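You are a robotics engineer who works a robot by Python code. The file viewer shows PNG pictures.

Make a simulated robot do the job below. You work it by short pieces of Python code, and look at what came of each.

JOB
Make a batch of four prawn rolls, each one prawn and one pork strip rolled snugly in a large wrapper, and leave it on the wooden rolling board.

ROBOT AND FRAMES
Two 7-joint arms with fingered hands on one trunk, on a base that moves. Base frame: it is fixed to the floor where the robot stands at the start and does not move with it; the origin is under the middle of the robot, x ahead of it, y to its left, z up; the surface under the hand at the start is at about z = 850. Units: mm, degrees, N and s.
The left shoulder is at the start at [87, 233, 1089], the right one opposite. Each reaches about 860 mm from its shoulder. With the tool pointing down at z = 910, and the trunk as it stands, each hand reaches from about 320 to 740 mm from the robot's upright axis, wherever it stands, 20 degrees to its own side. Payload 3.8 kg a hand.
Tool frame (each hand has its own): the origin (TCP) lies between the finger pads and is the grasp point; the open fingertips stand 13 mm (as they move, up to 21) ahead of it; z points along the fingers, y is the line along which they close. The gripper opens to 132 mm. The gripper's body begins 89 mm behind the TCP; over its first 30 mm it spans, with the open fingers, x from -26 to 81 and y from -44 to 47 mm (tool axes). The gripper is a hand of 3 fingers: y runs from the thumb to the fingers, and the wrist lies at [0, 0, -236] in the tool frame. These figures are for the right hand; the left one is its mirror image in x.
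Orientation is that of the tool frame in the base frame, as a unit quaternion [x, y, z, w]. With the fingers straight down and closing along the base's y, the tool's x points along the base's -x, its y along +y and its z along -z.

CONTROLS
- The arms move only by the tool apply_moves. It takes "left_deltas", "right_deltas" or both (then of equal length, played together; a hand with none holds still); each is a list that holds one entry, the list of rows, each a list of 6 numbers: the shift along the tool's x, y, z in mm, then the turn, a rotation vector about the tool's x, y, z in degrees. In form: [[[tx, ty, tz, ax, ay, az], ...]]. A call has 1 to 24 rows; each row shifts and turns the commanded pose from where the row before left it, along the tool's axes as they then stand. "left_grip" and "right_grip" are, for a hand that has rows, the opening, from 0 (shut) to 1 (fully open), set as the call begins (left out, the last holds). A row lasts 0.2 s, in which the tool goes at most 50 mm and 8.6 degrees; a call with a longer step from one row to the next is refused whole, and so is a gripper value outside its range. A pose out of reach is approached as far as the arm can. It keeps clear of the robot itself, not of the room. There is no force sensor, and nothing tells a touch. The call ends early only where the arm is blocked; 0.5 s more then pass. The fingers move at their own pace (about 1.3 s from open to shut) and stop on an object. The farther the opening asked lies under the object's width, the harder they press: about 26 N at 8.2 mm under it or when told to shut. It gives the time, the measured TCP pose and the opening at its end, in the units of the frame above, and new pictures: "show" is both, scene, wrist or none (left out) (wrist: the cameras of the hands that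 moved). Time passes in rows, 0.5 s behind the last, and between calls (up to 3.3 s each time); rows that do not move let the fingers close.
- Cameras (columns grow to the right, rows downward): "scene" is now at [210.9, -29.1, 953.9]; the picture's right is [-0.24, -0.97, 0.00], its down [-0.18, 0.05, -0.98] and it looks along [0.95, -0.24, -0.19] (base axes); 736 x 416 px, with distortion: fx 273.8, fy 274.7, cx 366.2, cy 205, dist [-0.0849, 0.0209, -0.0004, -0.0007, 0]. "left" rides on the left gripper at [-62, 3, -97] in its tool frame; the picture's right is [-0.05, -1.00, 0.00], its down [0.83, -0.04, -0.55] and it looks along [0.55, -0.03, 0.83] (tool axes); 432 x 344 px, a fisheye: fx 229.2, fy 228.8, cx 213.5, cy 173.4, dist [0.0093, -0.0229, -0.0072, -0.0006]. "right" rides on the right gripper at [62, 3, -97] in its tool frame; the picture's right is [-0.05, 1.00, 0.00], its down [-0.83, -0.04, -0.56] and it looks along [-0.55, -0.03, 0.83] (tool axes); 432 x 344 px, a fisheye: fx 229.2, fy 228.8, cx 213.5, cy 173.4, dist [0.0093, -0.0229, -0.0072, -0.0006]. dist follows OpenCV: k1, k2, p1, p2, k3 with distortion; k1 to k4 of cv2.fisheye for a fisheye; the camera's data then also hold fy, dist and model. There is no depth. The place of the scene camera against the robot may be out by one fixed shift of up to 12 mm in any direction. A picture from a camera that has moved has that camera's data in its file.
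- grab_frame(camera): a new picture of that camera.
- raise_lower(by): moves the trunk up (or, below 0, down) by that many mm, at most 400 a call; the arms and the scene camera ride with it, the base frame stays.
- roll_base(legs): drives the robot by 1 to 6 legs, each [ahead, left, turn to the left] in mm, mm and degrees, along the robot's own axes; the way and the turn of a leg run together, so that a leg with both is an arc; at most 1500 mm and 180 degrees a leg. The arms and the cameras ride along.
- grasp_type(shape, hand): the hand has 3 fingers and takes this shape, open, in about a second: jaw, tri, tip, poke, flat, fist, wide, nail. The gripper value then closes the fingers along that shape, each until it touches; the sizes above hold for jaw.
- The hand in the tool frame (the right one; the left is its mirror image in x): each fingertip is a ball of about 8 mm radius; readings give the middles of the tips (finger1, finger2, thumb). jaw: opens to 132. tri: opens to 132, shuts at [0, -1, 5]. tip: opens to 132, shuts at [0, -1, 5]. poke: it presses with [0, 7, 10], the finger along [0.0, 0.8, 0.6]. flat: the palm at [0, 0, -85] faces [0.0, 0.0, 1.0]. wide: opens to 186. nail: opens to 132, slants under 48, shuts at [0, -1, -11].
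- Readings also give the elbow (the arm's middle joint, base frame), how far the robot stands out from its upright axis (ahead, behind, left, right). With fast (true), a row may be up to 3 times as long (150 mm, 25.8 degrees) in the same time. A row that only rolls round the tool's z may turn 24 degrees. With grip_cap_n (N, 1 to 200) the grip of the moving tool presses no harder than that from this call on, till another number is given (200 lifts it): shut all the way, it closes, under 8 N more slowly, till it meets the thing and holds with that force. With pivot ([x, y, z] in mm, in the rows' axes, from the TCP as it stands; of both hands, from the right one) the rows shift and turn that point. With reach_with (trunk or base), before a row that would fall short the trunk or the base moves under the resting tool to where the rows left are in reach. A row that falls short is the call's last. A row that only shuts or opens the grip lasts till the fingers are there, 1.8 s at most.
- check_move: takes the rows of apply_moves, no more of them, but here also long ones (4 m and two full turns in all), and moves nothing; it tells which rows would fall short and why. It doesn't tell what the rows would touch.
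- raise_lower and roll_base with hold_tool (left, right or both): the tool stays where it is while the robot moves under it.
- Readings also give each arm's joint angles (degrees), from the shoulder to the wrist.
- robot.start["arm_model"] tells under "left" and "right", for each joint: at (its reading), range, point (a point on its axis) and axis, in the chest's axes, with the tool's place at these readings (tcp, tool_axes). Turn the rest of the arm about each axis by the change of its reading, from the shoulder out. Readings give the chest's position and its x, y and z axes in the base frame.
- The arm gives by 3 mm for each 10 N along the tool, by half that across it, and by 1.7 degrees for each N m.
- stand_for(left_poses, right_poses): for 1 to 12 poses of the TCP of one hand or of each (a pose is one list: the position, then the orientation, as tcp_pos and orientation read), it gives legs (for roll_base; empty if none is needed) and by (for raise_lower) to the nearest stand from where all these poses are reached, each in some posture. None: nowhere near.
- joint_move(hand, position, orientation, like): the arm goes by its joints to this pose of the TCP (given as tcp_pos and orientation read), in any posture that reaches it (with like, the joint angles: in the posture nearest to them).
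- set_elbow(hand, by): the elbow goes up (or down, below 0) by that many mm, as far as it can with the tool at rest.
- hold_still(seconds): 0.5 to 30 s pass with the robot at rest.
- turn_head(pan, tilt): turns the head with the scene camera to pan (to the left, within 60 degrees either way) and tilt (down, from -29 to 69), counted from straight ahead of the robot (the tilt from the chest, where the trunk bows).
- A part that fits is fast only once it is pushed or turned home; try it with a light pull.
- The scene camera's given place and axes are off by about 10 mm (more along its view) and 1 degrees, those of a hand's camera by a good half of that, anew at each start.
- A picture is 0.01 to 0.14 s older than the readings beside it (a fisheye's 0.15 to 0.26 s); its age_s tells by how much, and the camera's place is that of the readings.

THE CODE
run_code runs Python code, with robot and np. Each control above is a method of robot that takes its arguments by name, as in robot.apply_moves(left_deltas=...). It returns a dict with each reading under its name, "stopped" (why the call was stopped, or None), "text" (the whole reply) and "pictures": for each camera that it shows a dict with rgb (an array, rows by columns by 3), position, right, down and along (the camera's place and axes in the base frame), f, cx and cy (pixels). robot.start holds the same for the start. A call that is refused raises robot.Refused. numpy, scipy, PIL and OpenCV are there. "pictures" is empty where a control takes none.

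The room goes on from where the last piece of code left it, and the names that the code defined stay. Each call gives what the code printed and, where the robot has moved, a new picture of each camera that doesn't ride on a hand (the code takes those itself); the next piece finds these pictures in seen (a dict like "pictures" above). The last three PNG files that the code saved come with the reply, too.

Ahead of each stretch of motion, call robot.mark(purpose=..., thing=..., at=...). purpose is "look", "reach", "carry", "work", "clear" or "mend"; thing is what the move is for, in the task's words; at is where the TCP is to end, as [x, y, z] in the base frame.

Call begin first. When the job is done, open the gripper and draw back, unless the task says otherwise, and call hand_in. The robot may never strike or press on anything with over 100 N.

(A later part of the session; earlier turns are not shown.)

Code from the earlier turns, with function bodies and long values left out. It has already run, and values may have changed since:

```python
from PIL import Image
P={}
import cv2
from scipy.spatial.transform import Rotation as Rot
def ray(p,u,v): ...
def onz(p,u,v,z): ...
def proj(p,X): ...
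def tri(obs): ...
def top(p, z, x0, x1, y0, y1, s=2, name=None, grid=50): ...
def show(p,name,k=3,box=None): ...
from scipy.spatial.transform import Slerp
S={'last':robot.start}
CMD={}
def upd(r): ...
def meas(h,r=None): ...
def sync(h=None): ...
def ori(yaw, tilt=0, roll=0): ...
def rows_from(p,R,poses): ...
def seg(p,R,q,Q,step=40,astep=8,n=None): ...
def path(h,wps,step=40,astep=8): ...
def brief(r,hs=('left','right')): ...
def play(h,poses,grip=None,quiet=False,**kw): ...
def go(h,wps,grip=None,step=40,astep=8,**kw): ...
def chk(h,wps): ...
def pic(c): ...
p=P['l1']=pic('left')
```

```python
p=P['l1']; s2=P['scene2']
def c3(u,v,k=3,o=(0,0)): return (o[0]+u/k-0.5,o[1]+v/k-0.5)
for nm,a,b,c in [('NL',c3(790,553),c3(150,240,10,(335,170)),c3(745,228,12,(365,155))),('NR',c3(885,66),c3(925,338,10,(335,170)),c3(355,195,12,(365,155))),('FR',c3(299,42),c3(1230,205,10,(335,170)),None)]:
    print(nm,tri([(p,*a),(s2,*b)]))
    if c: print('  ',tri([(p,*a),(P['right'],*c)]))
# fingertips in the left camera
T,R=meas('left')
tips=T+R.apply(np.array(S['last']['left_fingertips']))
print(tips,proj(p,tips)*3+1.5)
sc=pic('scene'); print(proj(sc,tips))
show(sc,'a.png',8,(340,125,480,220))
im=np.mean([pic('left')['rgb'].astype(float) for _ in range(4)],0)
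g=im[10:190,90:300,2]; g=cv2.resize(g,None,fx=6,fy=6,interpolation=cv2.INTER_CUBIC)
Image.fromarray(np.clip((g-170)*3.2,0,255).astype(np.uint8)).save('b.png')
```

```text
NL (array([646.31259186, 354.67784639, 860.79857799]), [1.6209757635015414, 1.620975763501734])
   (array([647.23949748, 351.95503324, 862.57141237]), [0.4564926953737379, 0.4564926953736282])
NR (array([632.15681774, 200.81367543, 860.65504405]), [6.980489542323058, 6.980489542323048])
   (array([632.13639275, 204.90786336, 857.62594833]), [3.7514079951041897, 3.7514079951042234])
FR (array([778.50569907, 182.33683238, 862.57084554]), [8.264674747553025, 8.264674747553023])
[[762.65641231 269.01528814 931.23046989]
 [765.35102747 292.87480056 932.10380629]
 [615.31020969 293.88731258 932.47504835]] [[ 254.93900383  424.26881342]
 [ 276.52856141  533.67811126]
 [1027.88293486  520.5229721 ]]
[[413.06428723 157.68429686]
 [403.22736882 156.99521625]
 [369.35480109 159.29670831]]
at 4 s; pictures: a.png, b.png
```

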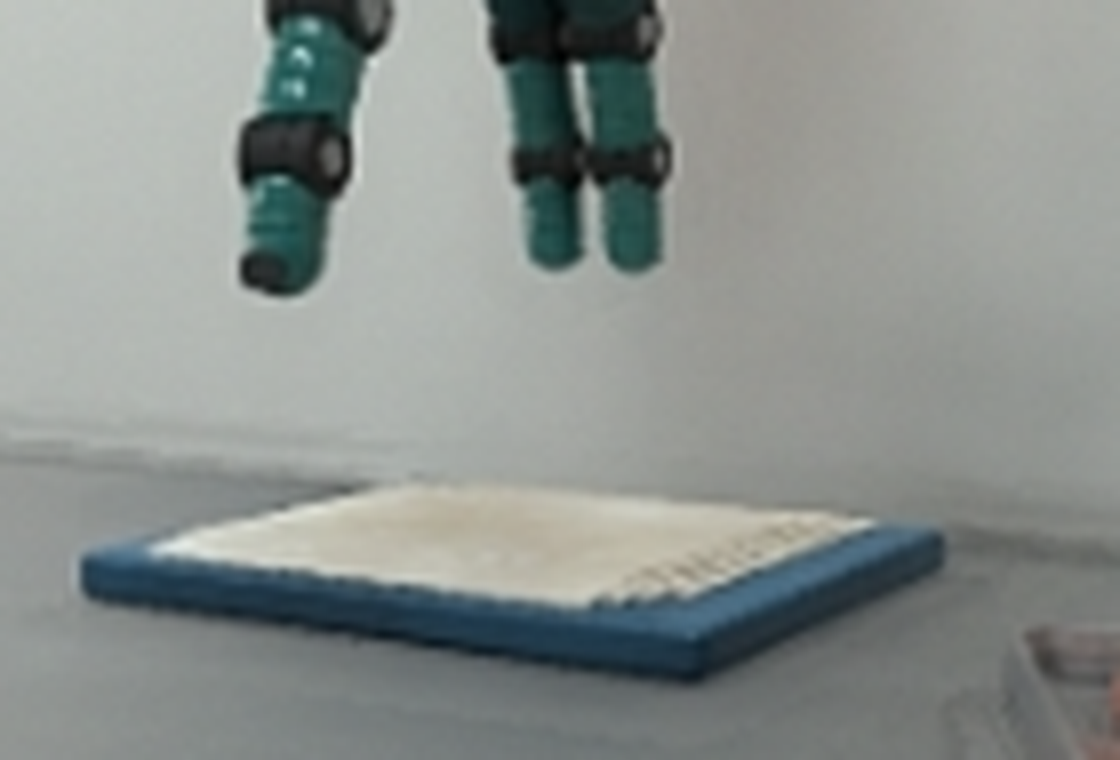

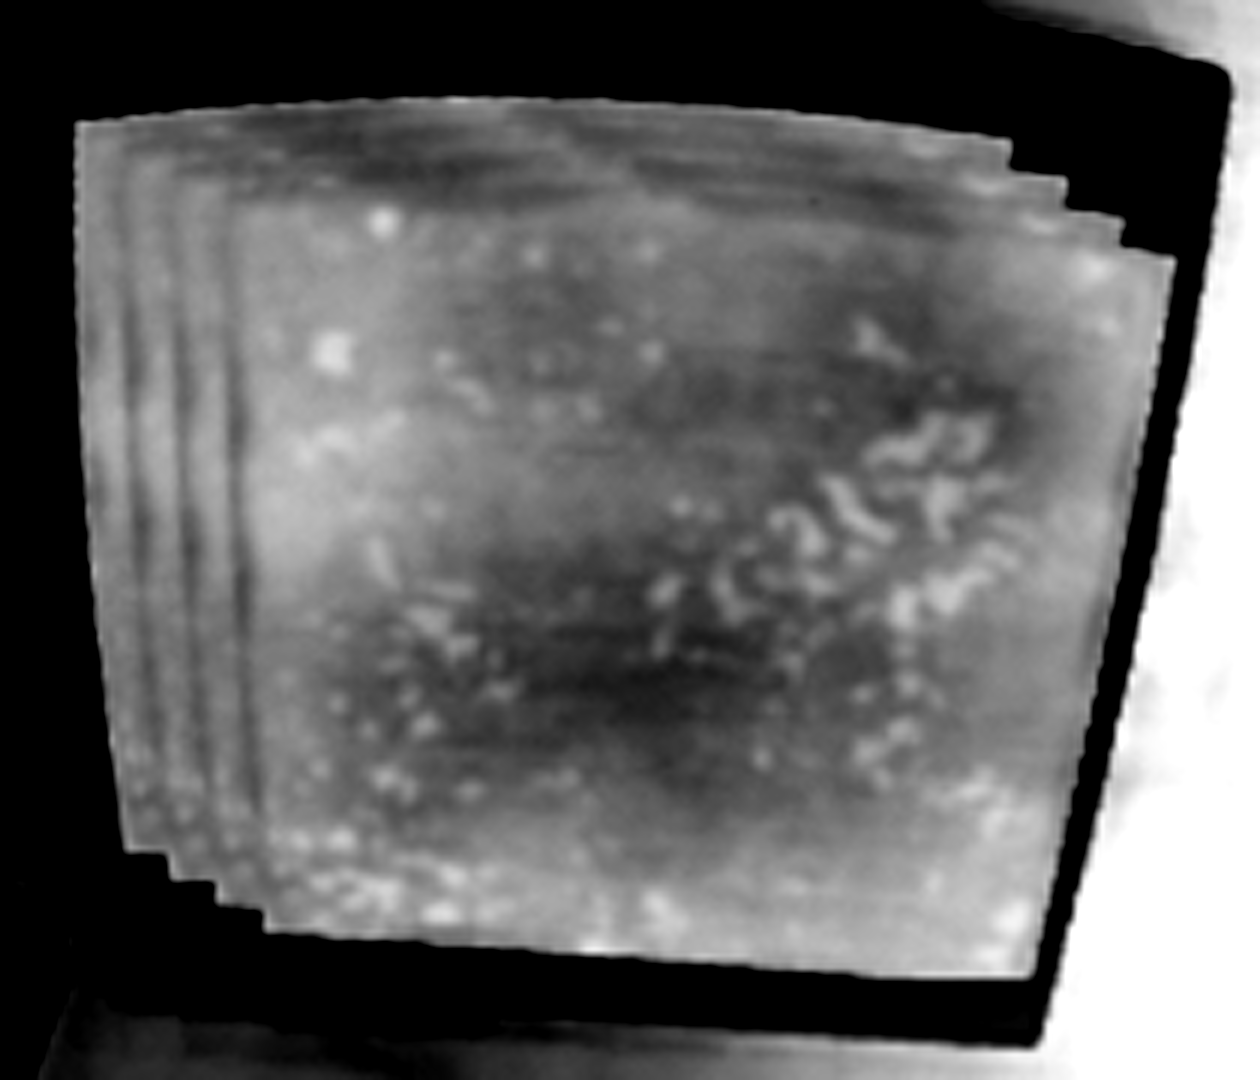

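```python
def crops(items,name,k=8,half=20,cols=4):
    tiles=[]
    for p,u,v in items:
        u0,v0=int(round(u))-half,int(round(v))-half
        im=np.array(Image.fromarray(p['rgb']).crop((u0,v0,u0+2*half,v0+2*half)).resize((2*half*k,)*2,Image.BICUBIC)).copy()
        for t in range(2*half):
            if (u0+t)%5==0:
                x=int((t+.5)*k); cv2.line(im,(x,0),(x,8),(255,0,0),1)
                if (u0+t)%10==0: cv2.putText(im,str(u0+t),(x-14,20),0,0.42,(255,0,0),1)
            if (v0+t)%5==0:
                y=int((t+.5)*k); cv2.line(im,(0,y),(8,y),(255,0,0),1)
                if (v0+t)%10==0: cv2.putText(im,str(v0+t),(10,y+4),0,0.42,(255,0,0),1)
        cv2.drawMarker(im,(int((u-u0+.5)*k),int((v-v0+.5)*k)),(255,0,255),cv2.MARKER_CROSS,14,1)
        im[-1]=0; im[:,-1]=0
        tiles.append(im)
    while len(tiles)%cols: tiles.append(np.zeros_like(tiles[0]))
    Image.fromarray(np.vstack([np.hstack(tiles[i:i+cols]) for i in range(0,len(tiles),cols)])).save(name)
P['s3']=sc
L0,R0,S0=P['left'],P['right'],P['scene']
crops([(p,81.5,137),(p,90,169),(p,328.5,167),(sc,418.6,154.9),(R0,344,152),(R0,333,182),(R0,98,177),(sc,375.1,157),(p,262.8,183.8),(p,294.5,21.5),(p,99.2,13.5),(p,110.5,173)],'a.png')
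crops([(sc,349.7,193.6),(sc,427,203.8),(sc,457.6,191),(S0,0.8,227),(S0,129.5,225.5),(S0,185.5,203),(R0,426.5,173),(R0,394,171),(S0,499.5,222.5),(S0,726.5,217),(S0,433.5,192),(S0,573,191),(R0,183.5,112.5),(R0,23.5,109),(R0,177.5,231),(R0,48,209)],'b.png')
def blobs(p,mask,minA=8):
    n,l,st,c=cv2.connectedComponentsWithStats(mask.astype(np.uint8))
    return [(np.round(c[i],1).tolist(),int(st[i,4])) for i in range(1,n) if st[i,4]>=minA]
for nm in ['left','right','scene','scene2']:
    a=P[nm]['rgb'].astype(float)
    print(nm,blobs(P[nm],(a[...,0]-a[...,1]>42)&(a[...,1]-a[...,2]<0.55*(a[...,0]-a[...,1]))))
```

```text
left [([281.6, 23.5], 237), ([316.0, 14.7], 49), ([319.1, 32.7], 50), ([335.8, 64.3], 42), ([352.2, 83.4], 156), ([301.0, 95.3], 184), ([324.0, 118.4], 43), ([309.5, 136.8], 162), ([312.9, 216.1], 240), ([367.3, 265.2], 619), ([386.7, 329.9], 711), ([363.6, 324.9], 8)]
right [([348.0, 63.1], 152), ([336.1, 83.5], 38), ([359.3, 107.4], 123), ([309.0, 125.9], 138), ([328.4, 139.8], 39)]
scene [([248.5, 218.9], 15), ([199.3, 224.8], 99), ([252.4, 223.8], 18), ([321.7, 234.9], 249), ([282.8, 231.8], 37), ([213.7, 253.0], 403), ([240.7, 287.1], 935)]
scene2 [([106.5, 162.6], 10), ([76.1, 209.0], 23), ([493.1, 214.4], 113), ([539.6, 216.0], 26), ([549.6, 222.8], 37), ([599.3, 239.2], 59), ([672.6, 256.0], 785), ([540.0, 247.7], 432), ([633.4, 283.3], 234), ([613.4, 299.4], 1165)]
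at 4 s; pictures: a.png, b.png
```

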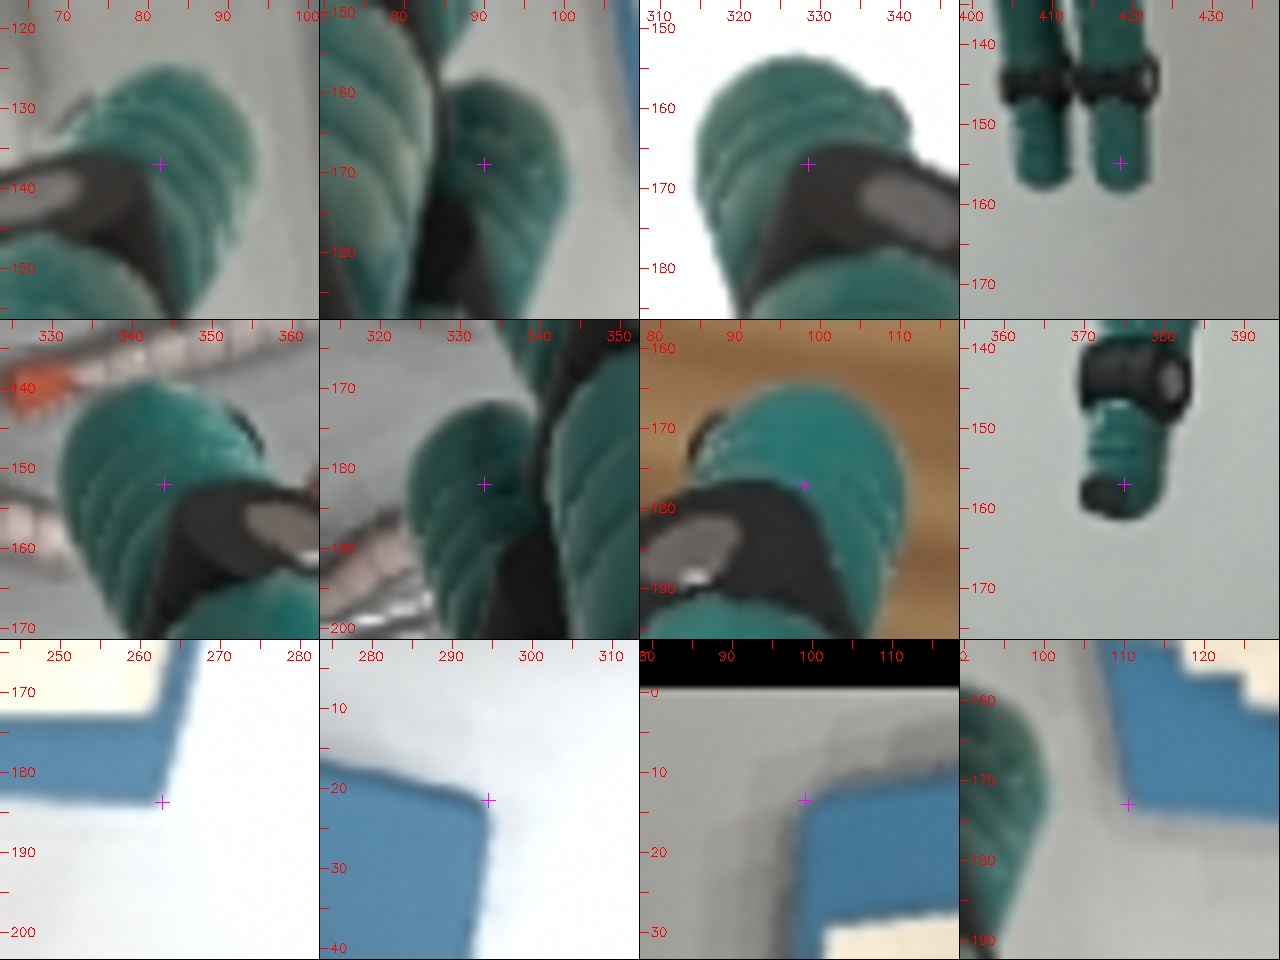

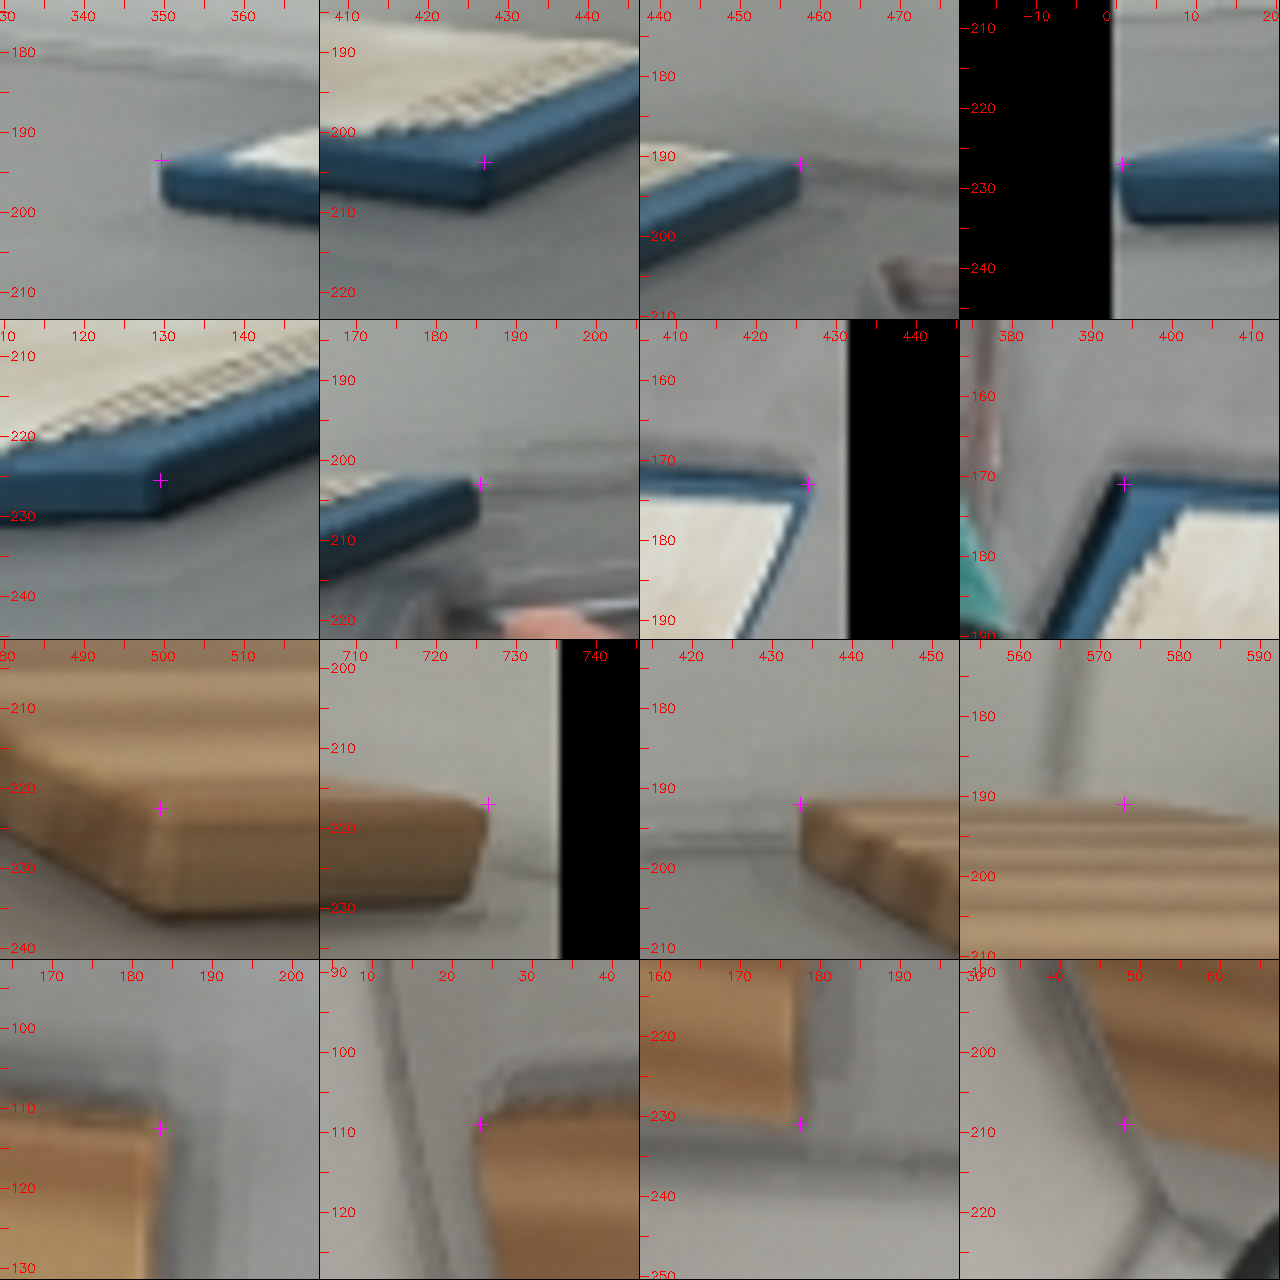

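```python
from scipy.optimize import least_squares
def corr(p,c):
    M=np.stack([p['right'],p['down'],p['along']],1)
    M2=M@Rot.from_rotvec(c[3:6],degrees=True).as_matrix()
    q=dict(p); q['position']=np.array(p['position'])+M@c[:3]; q['right'],q['down'],q['along']=M2.T
    if len(c)>6: q['position']=q['position']+c[6:9]
    return q
S2=P['scene2']; L1=P['l1']
OBS={ # name: list of (cam,pic,u,v)
'bNL':[('left',L1,262.8,184),('scene',S2,349.7,193.6),('scene',S0,0.3,227),('right',R0,427,173)],
'bNR':[('left',L1,295,22.5),('scene',S2,427,203.6),('scene',S0,128.8,225),('right',R0,395,171.5)],
'bFR':[('left',L1,99,14),('scene',S2,457.8,190.6),('scene',S0,186,202.7)],
'bFL':[('left',L1,110.5,173.3)],
'tNR':[('scene',S2,426.7,209.6),('scene',S0,129.5,230.4)],
'wNL':[('scene',S0,500,223.3),('right',R0,183,112.5)],
'wNR':[('scene',S0,727.5,217),('right',R0,23,109)],
'wFL':[('scene',S0,433.3,191.5),('right',R0,177.3,231.3)],
'twNL':[('scene',S0,499.5,236.6)],
'k1':[('left',L0,309.5,136.8),('right',R0,348,63.1)],
'k2':[('left',L0,301,95.3),('right',R0,359.3,107.4),('scene',S2,540,248.7),('scene',S0,214,254.3)],
'k3':[('left',L0,352.2,83.4),('right',R0,309,125.9),('scene',S2,672.6,257),('scene',S0,321.7,235.5)],
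'k4':[('left',L0,281.6,23.5),('scene',S2,493.1,215),('scene',S0,199.3,226)],
't1':[('left',L0,324,118.4),('right',R0,336.1,83.5),('scene',S2,633.4,284.3)],
't2':[('left',L0,335.8,64.3),('right',R0,328.4,139.8),('scene',S2,599.3,240),('scene',S0,282.8,232.3)],
}
TR,RR=meas('right',robot.start); tR=TR+RR.apply(np.array([[12,73.9,4.9],[-12,73.9,4.9],[0,-75,4]]))
tL=T+R.apply(np.array([[-12,73.9,4.9],[12,73.9,4.9],[0,-75,4]]))
KN=[('left',L1,82,137,tL[0]),('left',L1,90,166.5,tL[1]),('left',L1,327.5,166,tL[2]),('scene',sc,418.6,154.9,tL[0]),('scene',sc,408.9,154.6,tL[1]),('scene',sc,375.3,157,tL[2]),
    ('right',R0,343,151.5,tR[0]),('right',R0,333.7,181.7,tR[1]),('right',R0,98,177,tR[2])]
names=list(OBS)
def unpack(x): return {'left':x[:6],'right':x[6:12],'scene':x[12:21]},{n:x[21+3*i:24+3*i] for i,n in enumerate(names)}
def res(x):
    C,X=unpack(x); r=[]
    for n in names:
        for c,pp,u,v in OBS[n]: r+=list((proj(corr(pp,C[c]),X[n])[0]-[u,v])/0.6)
    for c,pp,u,v,Y in KN: r+=list((proj(corr(pp,C[c]),Y)[0]-[u,v])/0.8)
    for c in ['left','right']: r+=list(C[c]/[3,3,5,.6,.6,.6])
    r+=list(C['scene']/[6,6,10,1,1,1,6,6,6])
    r+=[(X['bNL'][2]-X[k][2])/.2 for k in ['bNR','bFR','bFL']]+[(X['wNL'][2]-X[k][2])/.2 for k in ['wNR','wFL']]
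    r+=list((X['tNR'][:2]-X['bNR'][:2])/.3)+list((X['twNL'][:2]-X['wNL'][:2])/.3)+[(X['tNR'][2]-X['twNL'][2])/.3]
    r+=[(X['k1'][2]-X[k][2])/.5 for k in ['k2','k3','k4']]
    return np.array(r)
x0=np.r_[np.zeros(21),np.concatenate([onz(OBS[n][0][1],*OBS[n][0][2:],860) for n in names])]
sol=least_squares(res,x0,loss='soft_l1'); CAL,X=unpack(sol.x)
cov=np.linalg.inv(sol.jac.T@sol.jac); sd=np.sqrt(np.diag(cov))
np.set_printoptions(precision=1,suppress=True)
print(sol.cost,len(sol.fun)); print(CAL)
for i,n in enumerate(names): print(n,X[n],sd[21+3*i:24+3*i])
print(sol.fun)
```

```text
38.74196554751251 134
{'left': array([ 4.9,  4.3, -7.6,  0. ,  0.4, -0.9]), 'right': array([-2.6, -1.8, -7.5,  0.8,  0. , -0.5]), 'scene': array([ 8.6,  0.4, 17.8, -0.1, -1. , -0.1, -7.9,  6.8, -1.3])}
bNL [637.1 360.9 858.2] [1.  1.4 1.1]
bNR [622.1 202.9 858.2] [1.  1.2 1.1]
bFR [778.6 189.  858.2] [1.4 1.1 1.1]
bFL [794.8 345.1 858.2] [1.3 1.8 1.1]
tNR [622.1 202.8 849. ] [1.  1.2 1.3]
wNL [ 487.5 -264.7  865.9] [2.1 1.4 1.4]
wNR [ 431.9 -599.4  865.9] [3.2 3.7 1.4]
wFL [ 756.2 -310.5  865.9] [4.9 1.9 1.4]
twNL [ 487.5 -264.8  849. ] [2.1 1.4 1.3]
k1 [400.3  11.9 857.7] [1.7 1.7 1.3]
k2 [477.9  49.3 858.1] [1.6 1.2 1.4]
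k3 [517.6 -53.6 857.4] [2.2 1.2 1.4]
k4 [594.8 101.5 857.7] [1.7 1.  1.3]
t1 [440.3  -7.8 856.3] [1.7 1.3 1.5]
t2 [546.2  -7.9 856. ] [1.8 1.1 1.3]
[ 0.8  1.4 -0.1  0.2  0.7  1.4 -0.2  1.4 -0.4 -5.2 -0.3 -0.  -1.4 -1.5
 -0.6 -0.7 -0.3 -0.3  0.4  0.4 -1.8  0.9 -0.   0.  -0.1 -0.5 -0.5  0.4
  0.9 -0.2  0.4  0.2  0.   0.3  0.1  0.2  0.4  0.2  0.3  0.2 -0.4  0.
  0.4 -0.3  0.4 -0.3 -0.4 -0.8  1.  -0.5 -0.2  2.2  0.6 -0.4  1.2  2.
 -1.2 -1.  -1.3 -1.   0.9 -0.1 -0.1  0.1 -0.1  0.5  0.1 -0.7 -0.9  0.1
  0.4  0.7  0.3  0.1 -0.5 -0.2 -0.6 -0.   0.5 -0.  -0.9 -0.1  1.2 -3.6
  0.4  2.1 -0.6  0.9  1.3 -0.3  0.6 -0.1 -0.1 -0.8 -0.5 -1.8  0.4  1.8
 -0.1  0.1  1.6  1.4 -1.5  0.1  0.6 -1.5 -0.9 -0.6 -1.5  1.3  0.1 -0.8
  1.4  0.1  1.8 -0.1 -1.  -0.1 -1.3  1.1 -0.2  0.1 -0.1  0.  -0.1 -0.
  0.1 -0.2 -0.1 -0.1 -0.  -0.8  0.6  0.1]
at 4 s; pictures: none, as the robot has not moved
```

```python
def cp(c,p=None):
    p=p or pic(c); return corr(p,CAL[c])
q=cp('left',L1)
top(q,861,610,830,160,390,5,'b.png',grid=20)
for nm,uv in [('NL',(788,519)),('NR',(858,156)),('FL',(401,497)),('FR',(385,135))]: print(nm,onz(q,*c3(*uv),860))
top(cp('right',R0),858,280,850,-700,200,1.6,'a.png')
for yaw in [-6,174]:
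  print(yaw); chk('left',[([662,295,900],ori(yaw)),([662,295,873],ori(yaw))])
```

```text
NL [640.3 344.6 860. ]
NR [629.4 231.1 860. ]
FL [766.  334.6 860. ]
FR [753.4 221.8 860. ]
-6
every row is in reach
left fingertips at the last pose, as now bent (base frame): [[733.0, 275.0, 870.0], [735.0, 299.0, 870.0], [586.0, 301.0, 870.0]]
174
every row is in reach
left fingertips at the last pose, as now bent (base frame): [[588.0, 313.0, 869.0], [585.0, 289.0, 869.0], [735.0, 287.0, 871.0]]
at 4 s; pictures: scene, b.png, a.png
```

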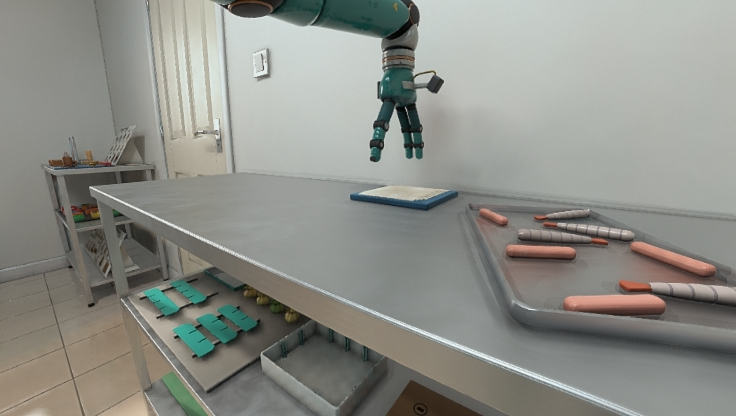

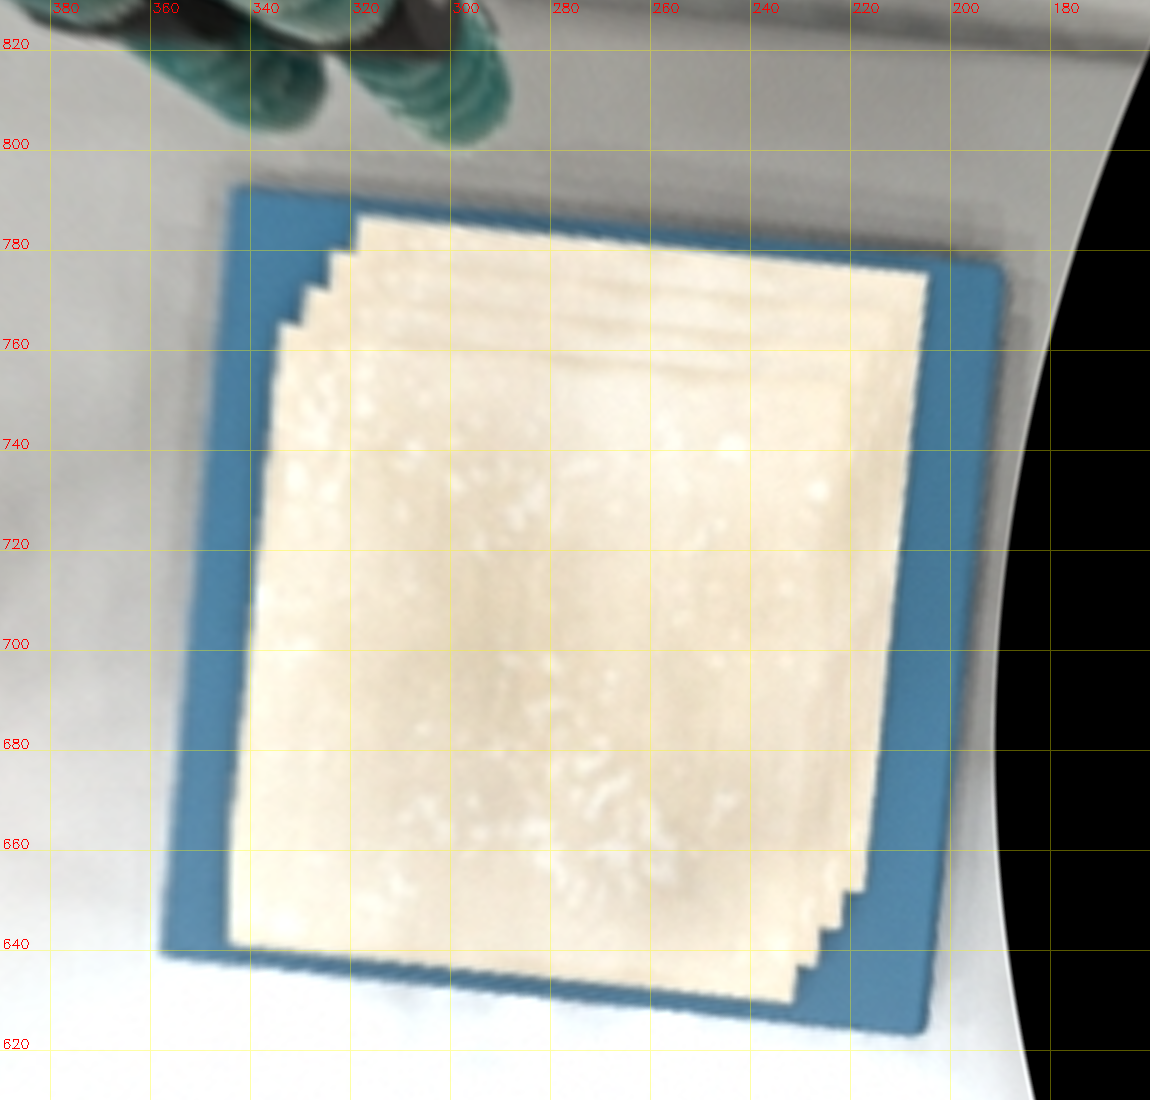

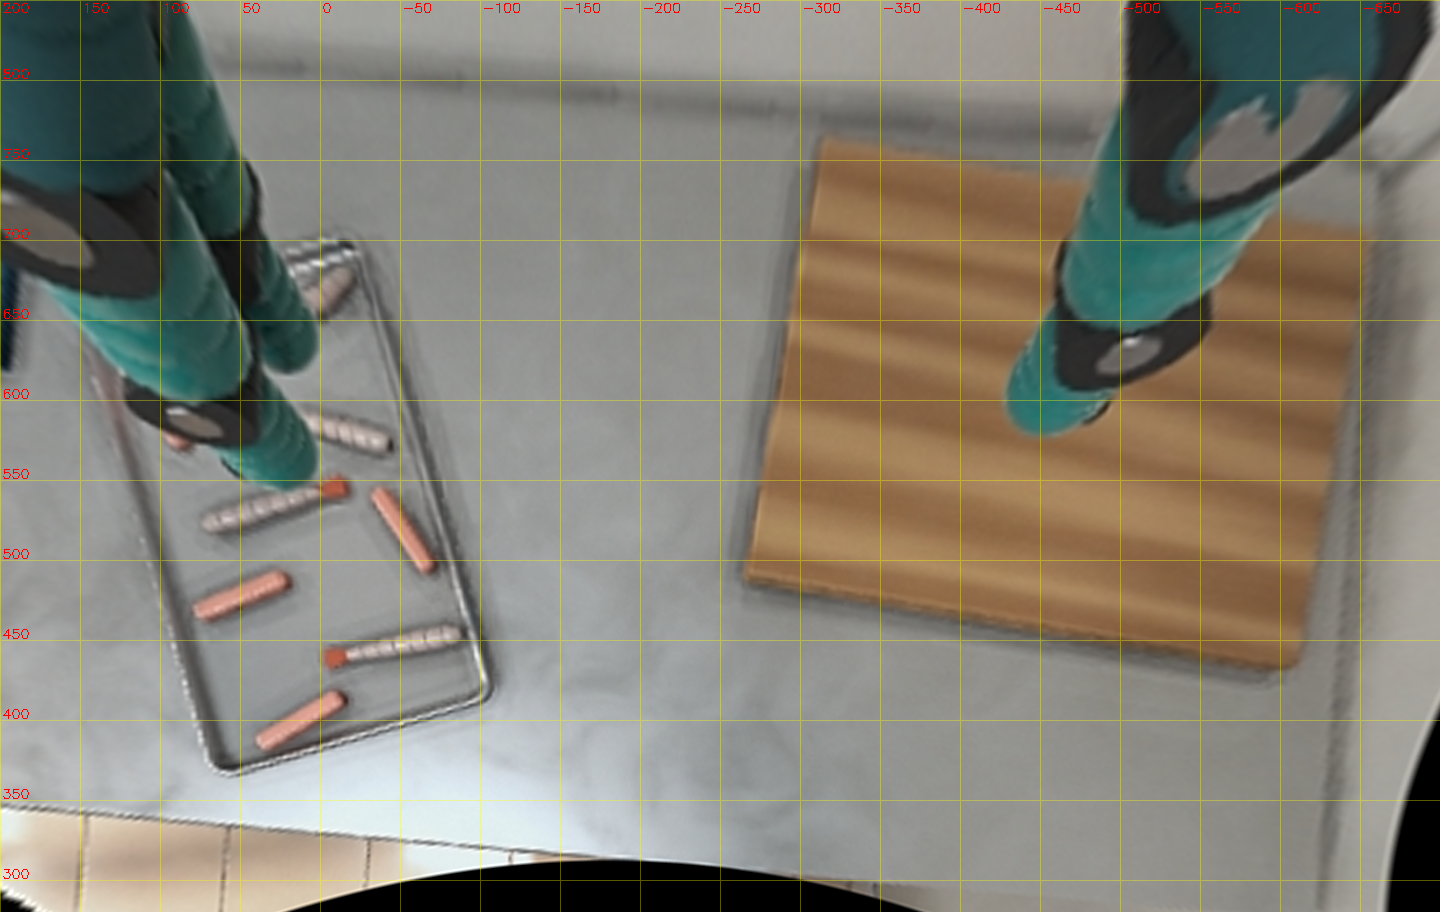

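```python
def tips(h,r=None):
    r=r or S['last']; T,R=meas(h,r); return T+R.apply(np.array(r[h+'_fingertips']))
robot.mark(purpose='reach',thing='top wrapper',at=[661,285,880])
r=go('left',[([662,285,890],ori(-5.5))],grip=0.2,step=10)
print(r['left_fingertips']); print(tips('left'))
P['l2']=pic('left'); P['s4']=pic('scene')
show(P['l2'],'a.png',3); show(P['s4'],'b.png',8,(340,135,480,220))
print(proj(cp('left',P['l2']),tips('left'))*3+1.5)
```

```text
t=6.0 stopped=None
 left: [659.7 283.  892.4] cmd-meas [ 2.3  2.  -2.4] dR 0.6 w=48.4 J=[110.7, 57.1, -72.5, 56.9, -87.1, 93.1, -160.3] elb=[374.6, 381.7, 1107.3]
[[-12.4, 26.5, 6.1], [12.0, 26.2, 6.2], [0.6, -40.2, 4.2]]
[[685.  268.3 886.5]
 [686.9 292.6 886.4]
 [619.7 287.2 887.9]]
[[460.7 405.1]
 [470.2 517.4]
 [815.4 494.3]]
at 6 s; pictures: scene, a.png, b.png
```

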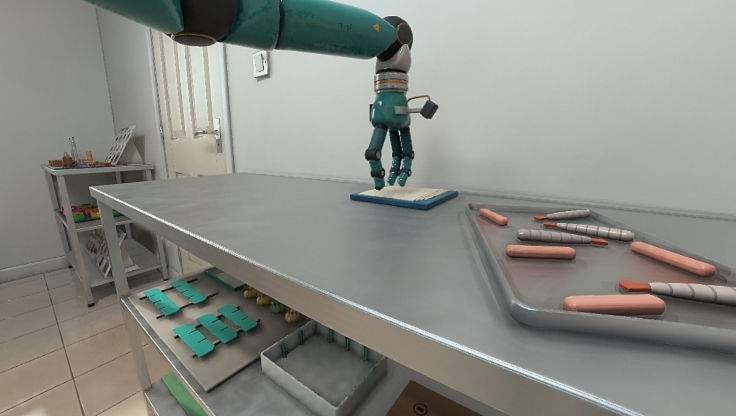

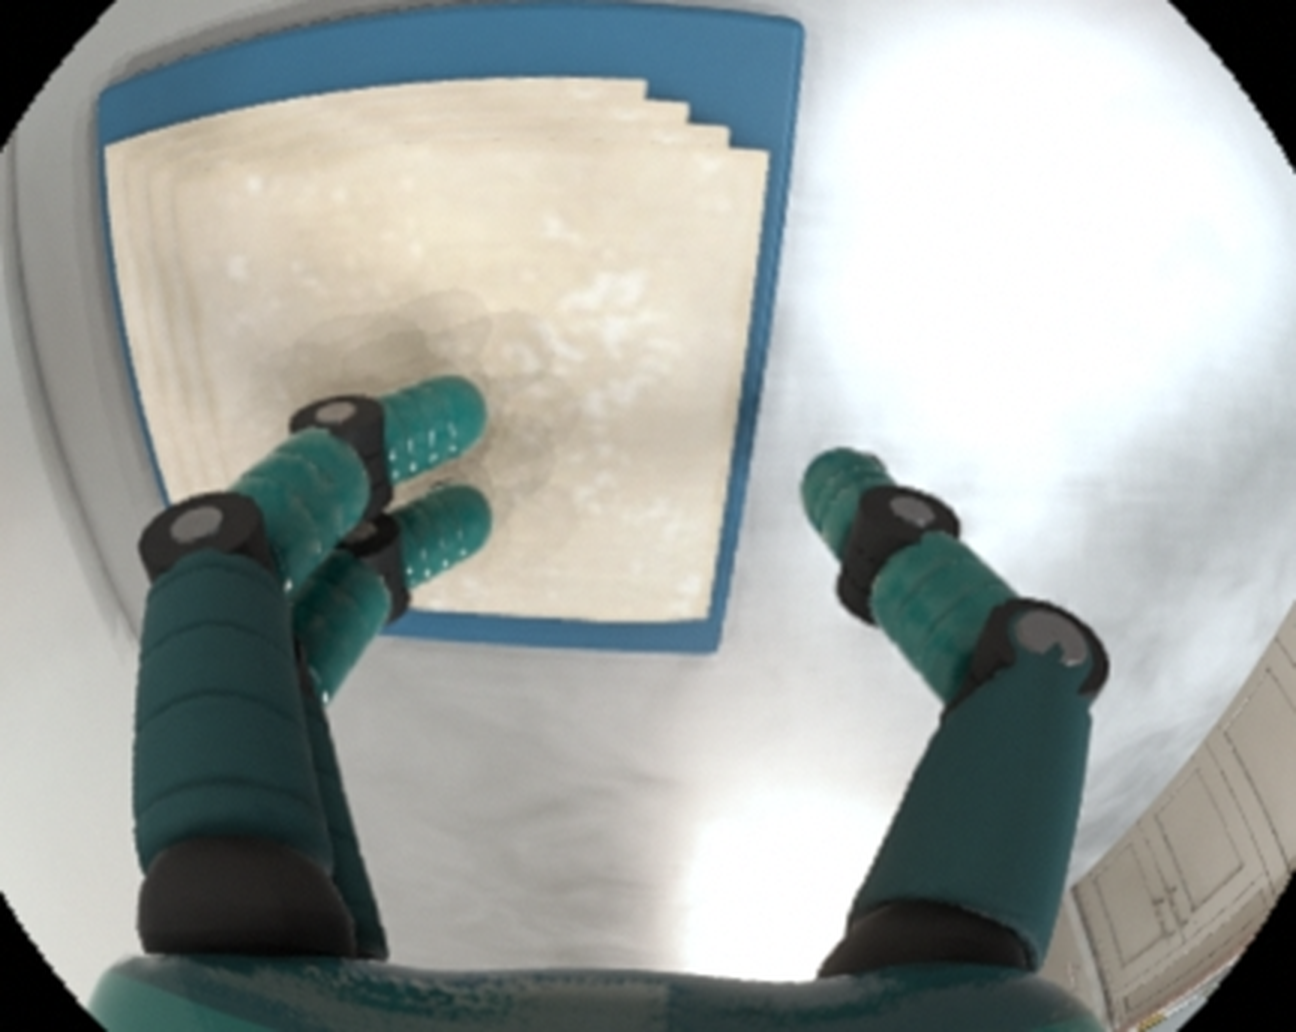

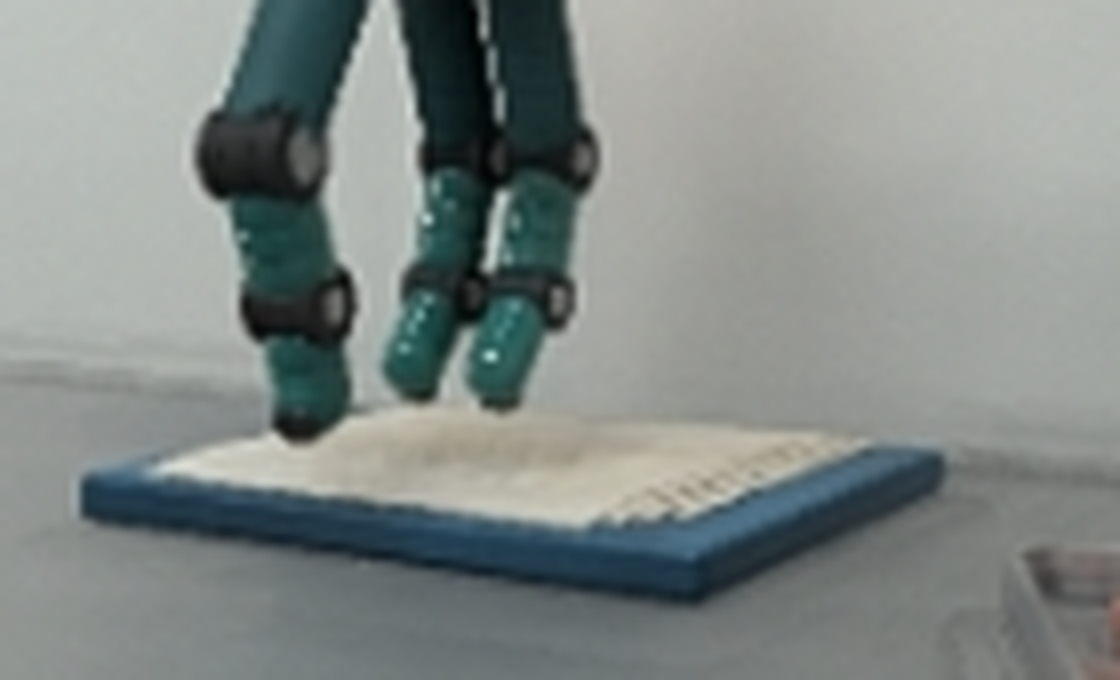

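```python
r=robot.grab_frame(camera='left'); print(r['text']); print(list(r.keys()))
P['l3']=r['pictures']['left']; P['s5']=pic('scene')
show(P['l3'],'a.png',3); show(P['s5'],'b.png',8,(340,135,480,220))
```

```text
taken
['stopped', 'text', 'taken', 'pictures']
at 6 s; pictures: a.png, b.png
```

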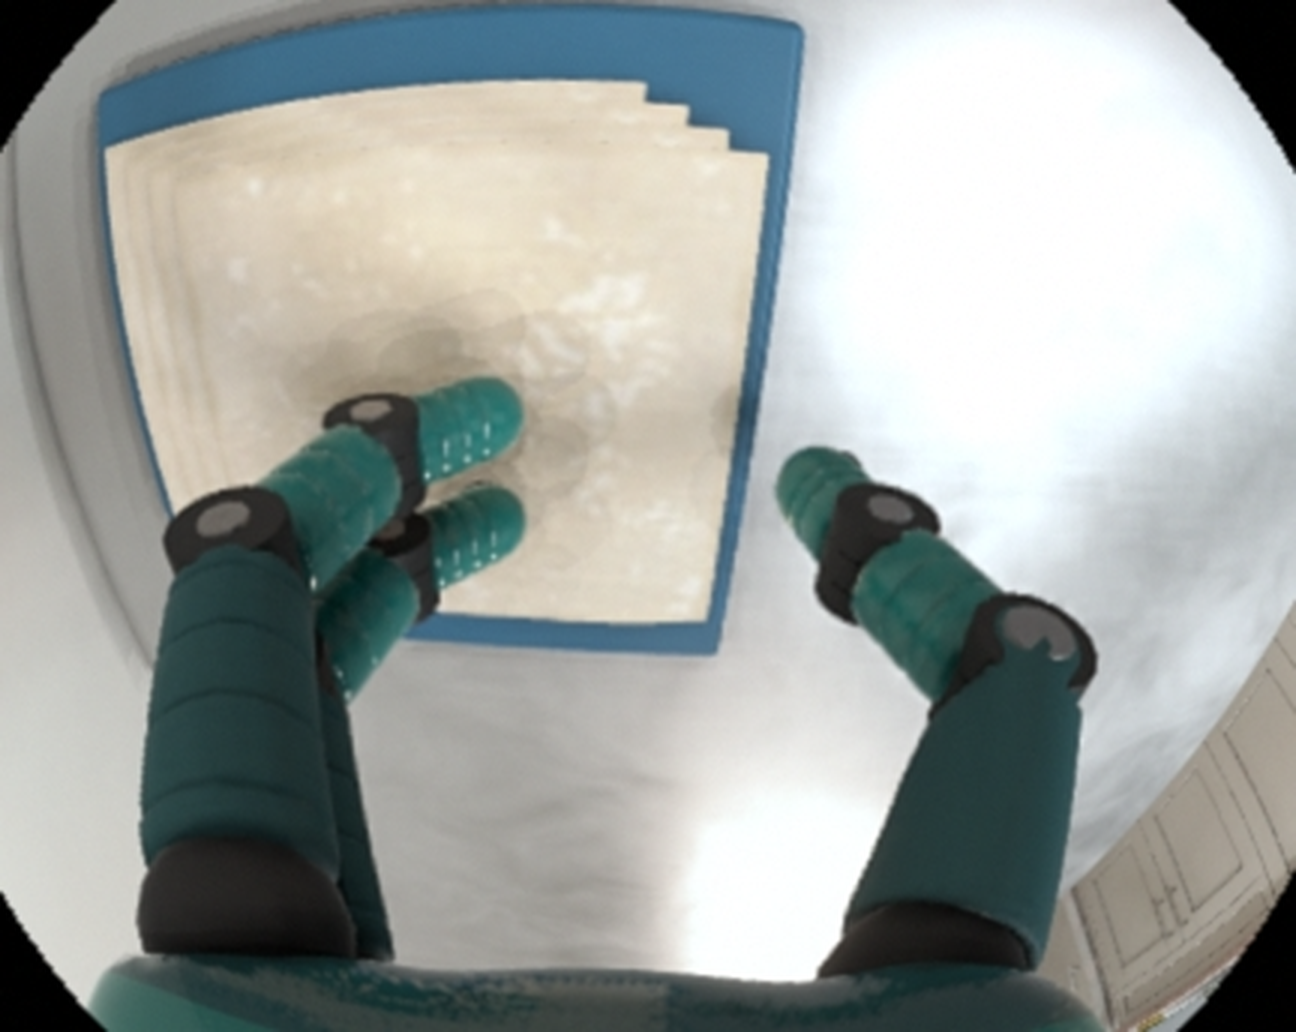

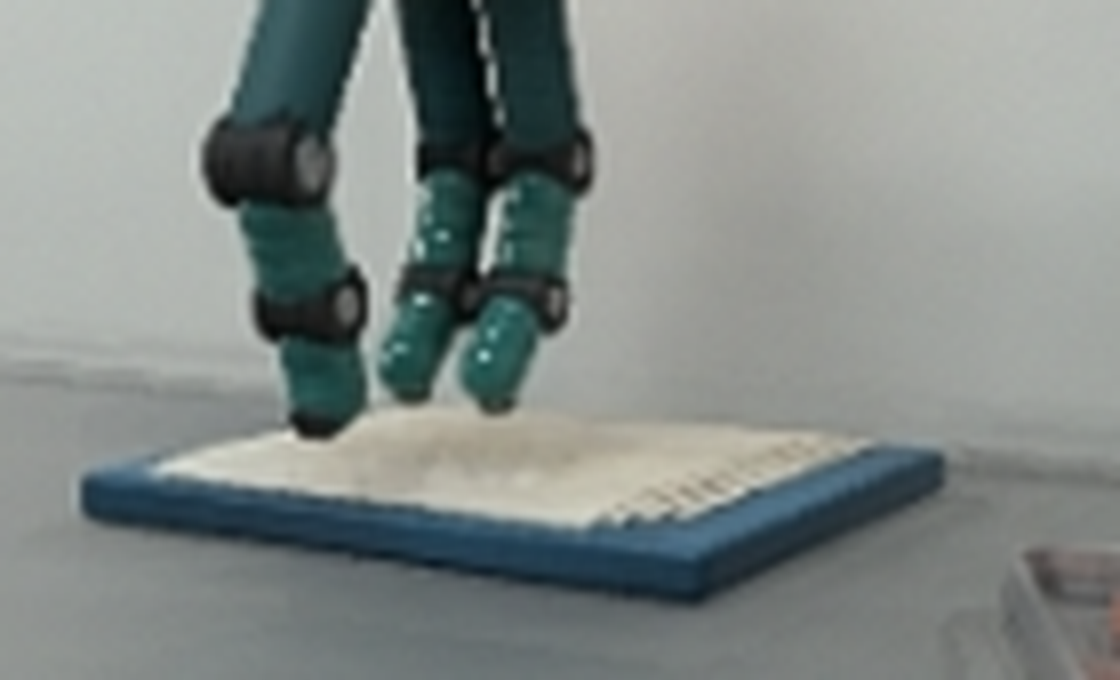

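```python
def still(t=0.5,hs=('left','right'),quiet=False):
    r=upd(robot.hold_still(seconds=t))
    if not quiet: brief(r,hs)
    return r
r=still(0.5,('left',)); print(r['left_fingertips']); print(tips('left'))
P['l3']=pic('left'); P['s5']=pic('scene'); RD={'l3':r}
print(P['l3']['position'],P['l2']['position'])
uv=proj(cp('left',P['l3']),tips('left')); uv2=proj(cp('scene',P['s5']),tips('left'))
print(uv,uv2)
crops([(P['l3'],*u) for u in uv]+[(P['s5'],*uv2[2])]+[(P['l3'],*proj(cp('left',P['l3']),X[k])[0]) for k in ['bNL','bNR','bFR']]+[(P['s5'],*uv2[0])],'a.png')
```

```text
t=6.7 stopped=None
 left: [659.7 283.5 892.3] cmd-meas [ 2.3  1.5 -2.3] dR 0.5 w=26.5 J=[110.7, 57.1, -72.5, 56.8, -87.0, 93.2, -160.4] elb=[374.6, 381.7, 1107.3]
[[-12.2, 18.5, 5.3], [12.5, 18.8, 4.9], [0.1, -21.8, 2.8]]
[[677.1 269.7 887.1]
 [679.6 294.3 887.5]
 [638.  285.5 889.4]]
[655.2 220.8 988.8] [655.1 220.4 988.9]
[[167.3 136.2]
 [168.1 174.8]
 [240.  162.9]] [[402.4 180.1]
 [391.  179. ]
 [385.1 180.5]]
at 7 s; pictures: scene, a.png
```

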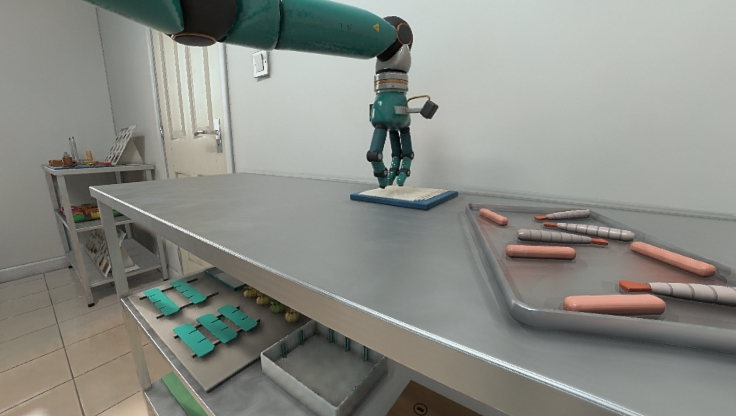

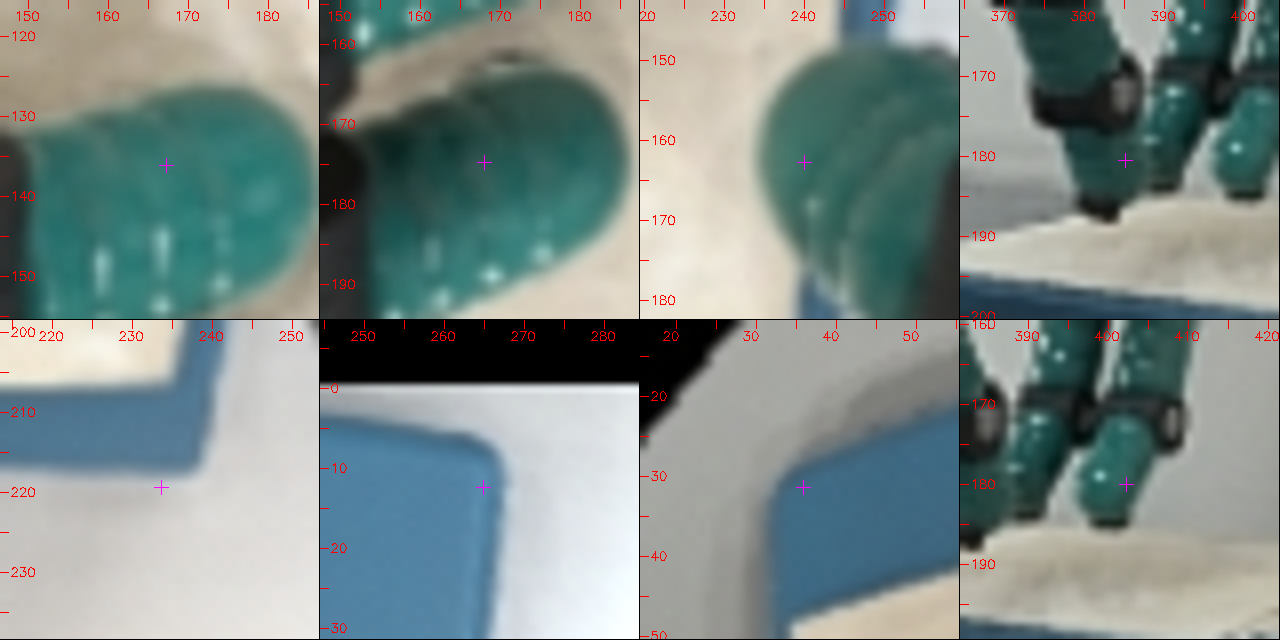

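```python
L3=P['l3']; S5=P['s5']
OBS['bNL'].append(('left',L3,238.7,218)); OBS['bNR'].append(('left',L3,268,7.3)); OBS['bFR'].append(('left',L3,32,30))
t3=tips('left')
KN=[k+(3.0 if k[0]!='scene' else 0.8,) for k in KN if len(k)==5]
KN+=[('left',L3,173,138.5,t3[0],2.),('left',L3,175,173.7,t3[1],2.),('left',L3,247.5,162,t3[2],2.),('scene',S5,400.3,180.5,t3[0],.8),('scene',S5,382.5,182.5,t3[2],.8)]
def res(x):
    C,X=unpack(x); r=[]
    for n in names:
        for c,pp,u,v in OBS[n]: r+=list((proj(corr(pp,C[c]),X[n])[0]-[u,v])/0.7)
    for c,pp,u,v,Y,s in KN: r+=list((proj(corr(pp,C[c]),Y)[0]-[u,v])/s)
    for c in ['left','right']: r+=list(C[c]/[3,3,5,.6,.6,.6])
    r+=list(C['scene']/[6,6,10,1,1,1,6,6,6])
    r+=[(X['bNL'][2]-X[k][2])/.2 for k in ['bNR','bFR','bFL']]+[(X['wNL'][2]-X[k][2])/.2 for k in ['wNR','wFL']]
    r+=list((X['tNR'][:2]-X['bNR'][:2])/.3)+list((X['twNL'][:2]-X['wNL'][:2])/.3)+[(X['tNR'][2]-X['twNL'][2])/.3]
    r+=[(X['k1'][2]-X[k][2])/.5 for k in ['k2','k3','k4']]
    return np.array(r)
sol=least_squares(res,sol.x,loss='soft_l1'); CAL,X=unpack(sol.x)
sd=np.sqrt(np.diag(np.linalg.inv(sol.jac.T@sol.jac)))
print(sol.cost,len(sol.fun)); print(CAL,sd[:21])
for i,n in enumerate(names): print(n,X[n],sd[21+3*i:24+3*i])
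print(sol.fun)
top(cp('left',L3),861,610,830,160,390,5,'b.png',grid=20)
```

```text
44.788025691237436 150
{'left': array([-0.3,  5.5, -6.8,  0.6,  1.2, -0.3]), 'right': array([-2. , -2.3, -5.7,  0.4,  0. , -0.5]), 'scene': array([ 8.3, -0. , 17.2, -0.1, -1.2, -0.1, -4. ,  3.6, -0.8])} [1.1 1.2 1.6 0.4 0.3 0.3 1.6 1.6 2.3 0.4 0.2 0.3 1.9 4.3 1.2 0.2 0.3 0.1
 2.8 3.2 4.4]
bNL [636.8 357.5 859.6] [1.1 1.3 1. ]
bNR [623.3 200.1 859.6] [1.  1.  1.1]
bFR [780.9 187.6 859.7] [2.1 1.3 1.1]
bFL [794.3 341.4 859.6] [1.5 1.6 1.1]
tNR [623.3 200.1 850.6] [1.  1.  1.2]
wNL [ 489.5 -264.5  867.5] [2.6 2.3 1.4]
wNR [ 435.2 -596.   867.5] [4.1 5.8 1.4]
wFL [ 758.  -310.   867.5] [5.7 3.  1.4]
twNL [ 489.4 -264.5  850.6] [2.6 2.3 1.3]
k1 [402.6  10.2 859.1] [2.  2.1 1.3]
k2 [480.1  47.1 859.4] [1.8 1.4 1.4]
k3 [519.8 -55.3 858.9] [2.2 1.6 1.4]
k4 [597.2  99.6 859. ] [2.  1.1 1.3]
t1 [442.3  -9.7 857.9] [1.9 1.6 1.6]
t2 [548.1  -9.6 857.4] [2.  1.4 1.4]
[ 5.1 -0.6 -0.2  0.2  0.2  1.4  0.2  0.7 -1.   1.   0.8 -8.2  0.2 -0.1
 -0.5 -1.4 -0.6 -0.5 -0.4  1.4 -2.9 -1.5  0.3  0.  -1.3  0.5  2.2  0.6
  0.  -0.   0.3 -0.7  0.1  0.1  0.6 -0.1  0.   0.1  0.1  0.3  0.3  0.4
  0.2 -0.1  0.2  0.1 -0.5  0.3  0.6 -0.4  0.6 -0.4  0.1 -0.7  0.7 -0.3
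 -0.3  2.   0.4 -0.2  0.2  1.3 -1.5 -0.6 -0.8 -0.8  0.7 -0.1  0.   0.2
 -0.2  0.3  0.1 -0.7 -0.6  0.   0.3  0.4  0.2  0.1 -1.  -0.1 -0.9  0.1
  0.6 -0.1 -0.9 -0.2  1.4 -0.7  1.1  1.1  1.3 -0.1  0.   0.3 -0.7  0.4
 -2.2  0.   0.2 -0.7  0.3  0.4 -0.7 -0.2  0.1 -1.  -0.8  1.  -0.6  0.4
  0.8  0.2  1.4 -1.7 -0.1  1.8 -1.4  1.   2.  -0.4 -0.7 -0.8 -1.1  0.6
  0.  -0.9  1.4 -0.   1.7 -0.1 -1.2 -0.1 -0.7  0.6 -0.1  0.2 -0.1 -0.
 -0.1  0.  -0.1  0.1 -0.1 -0.1 -0.1 -0.7  0.4  0.1]
at 7 s; pictures: b.png
```

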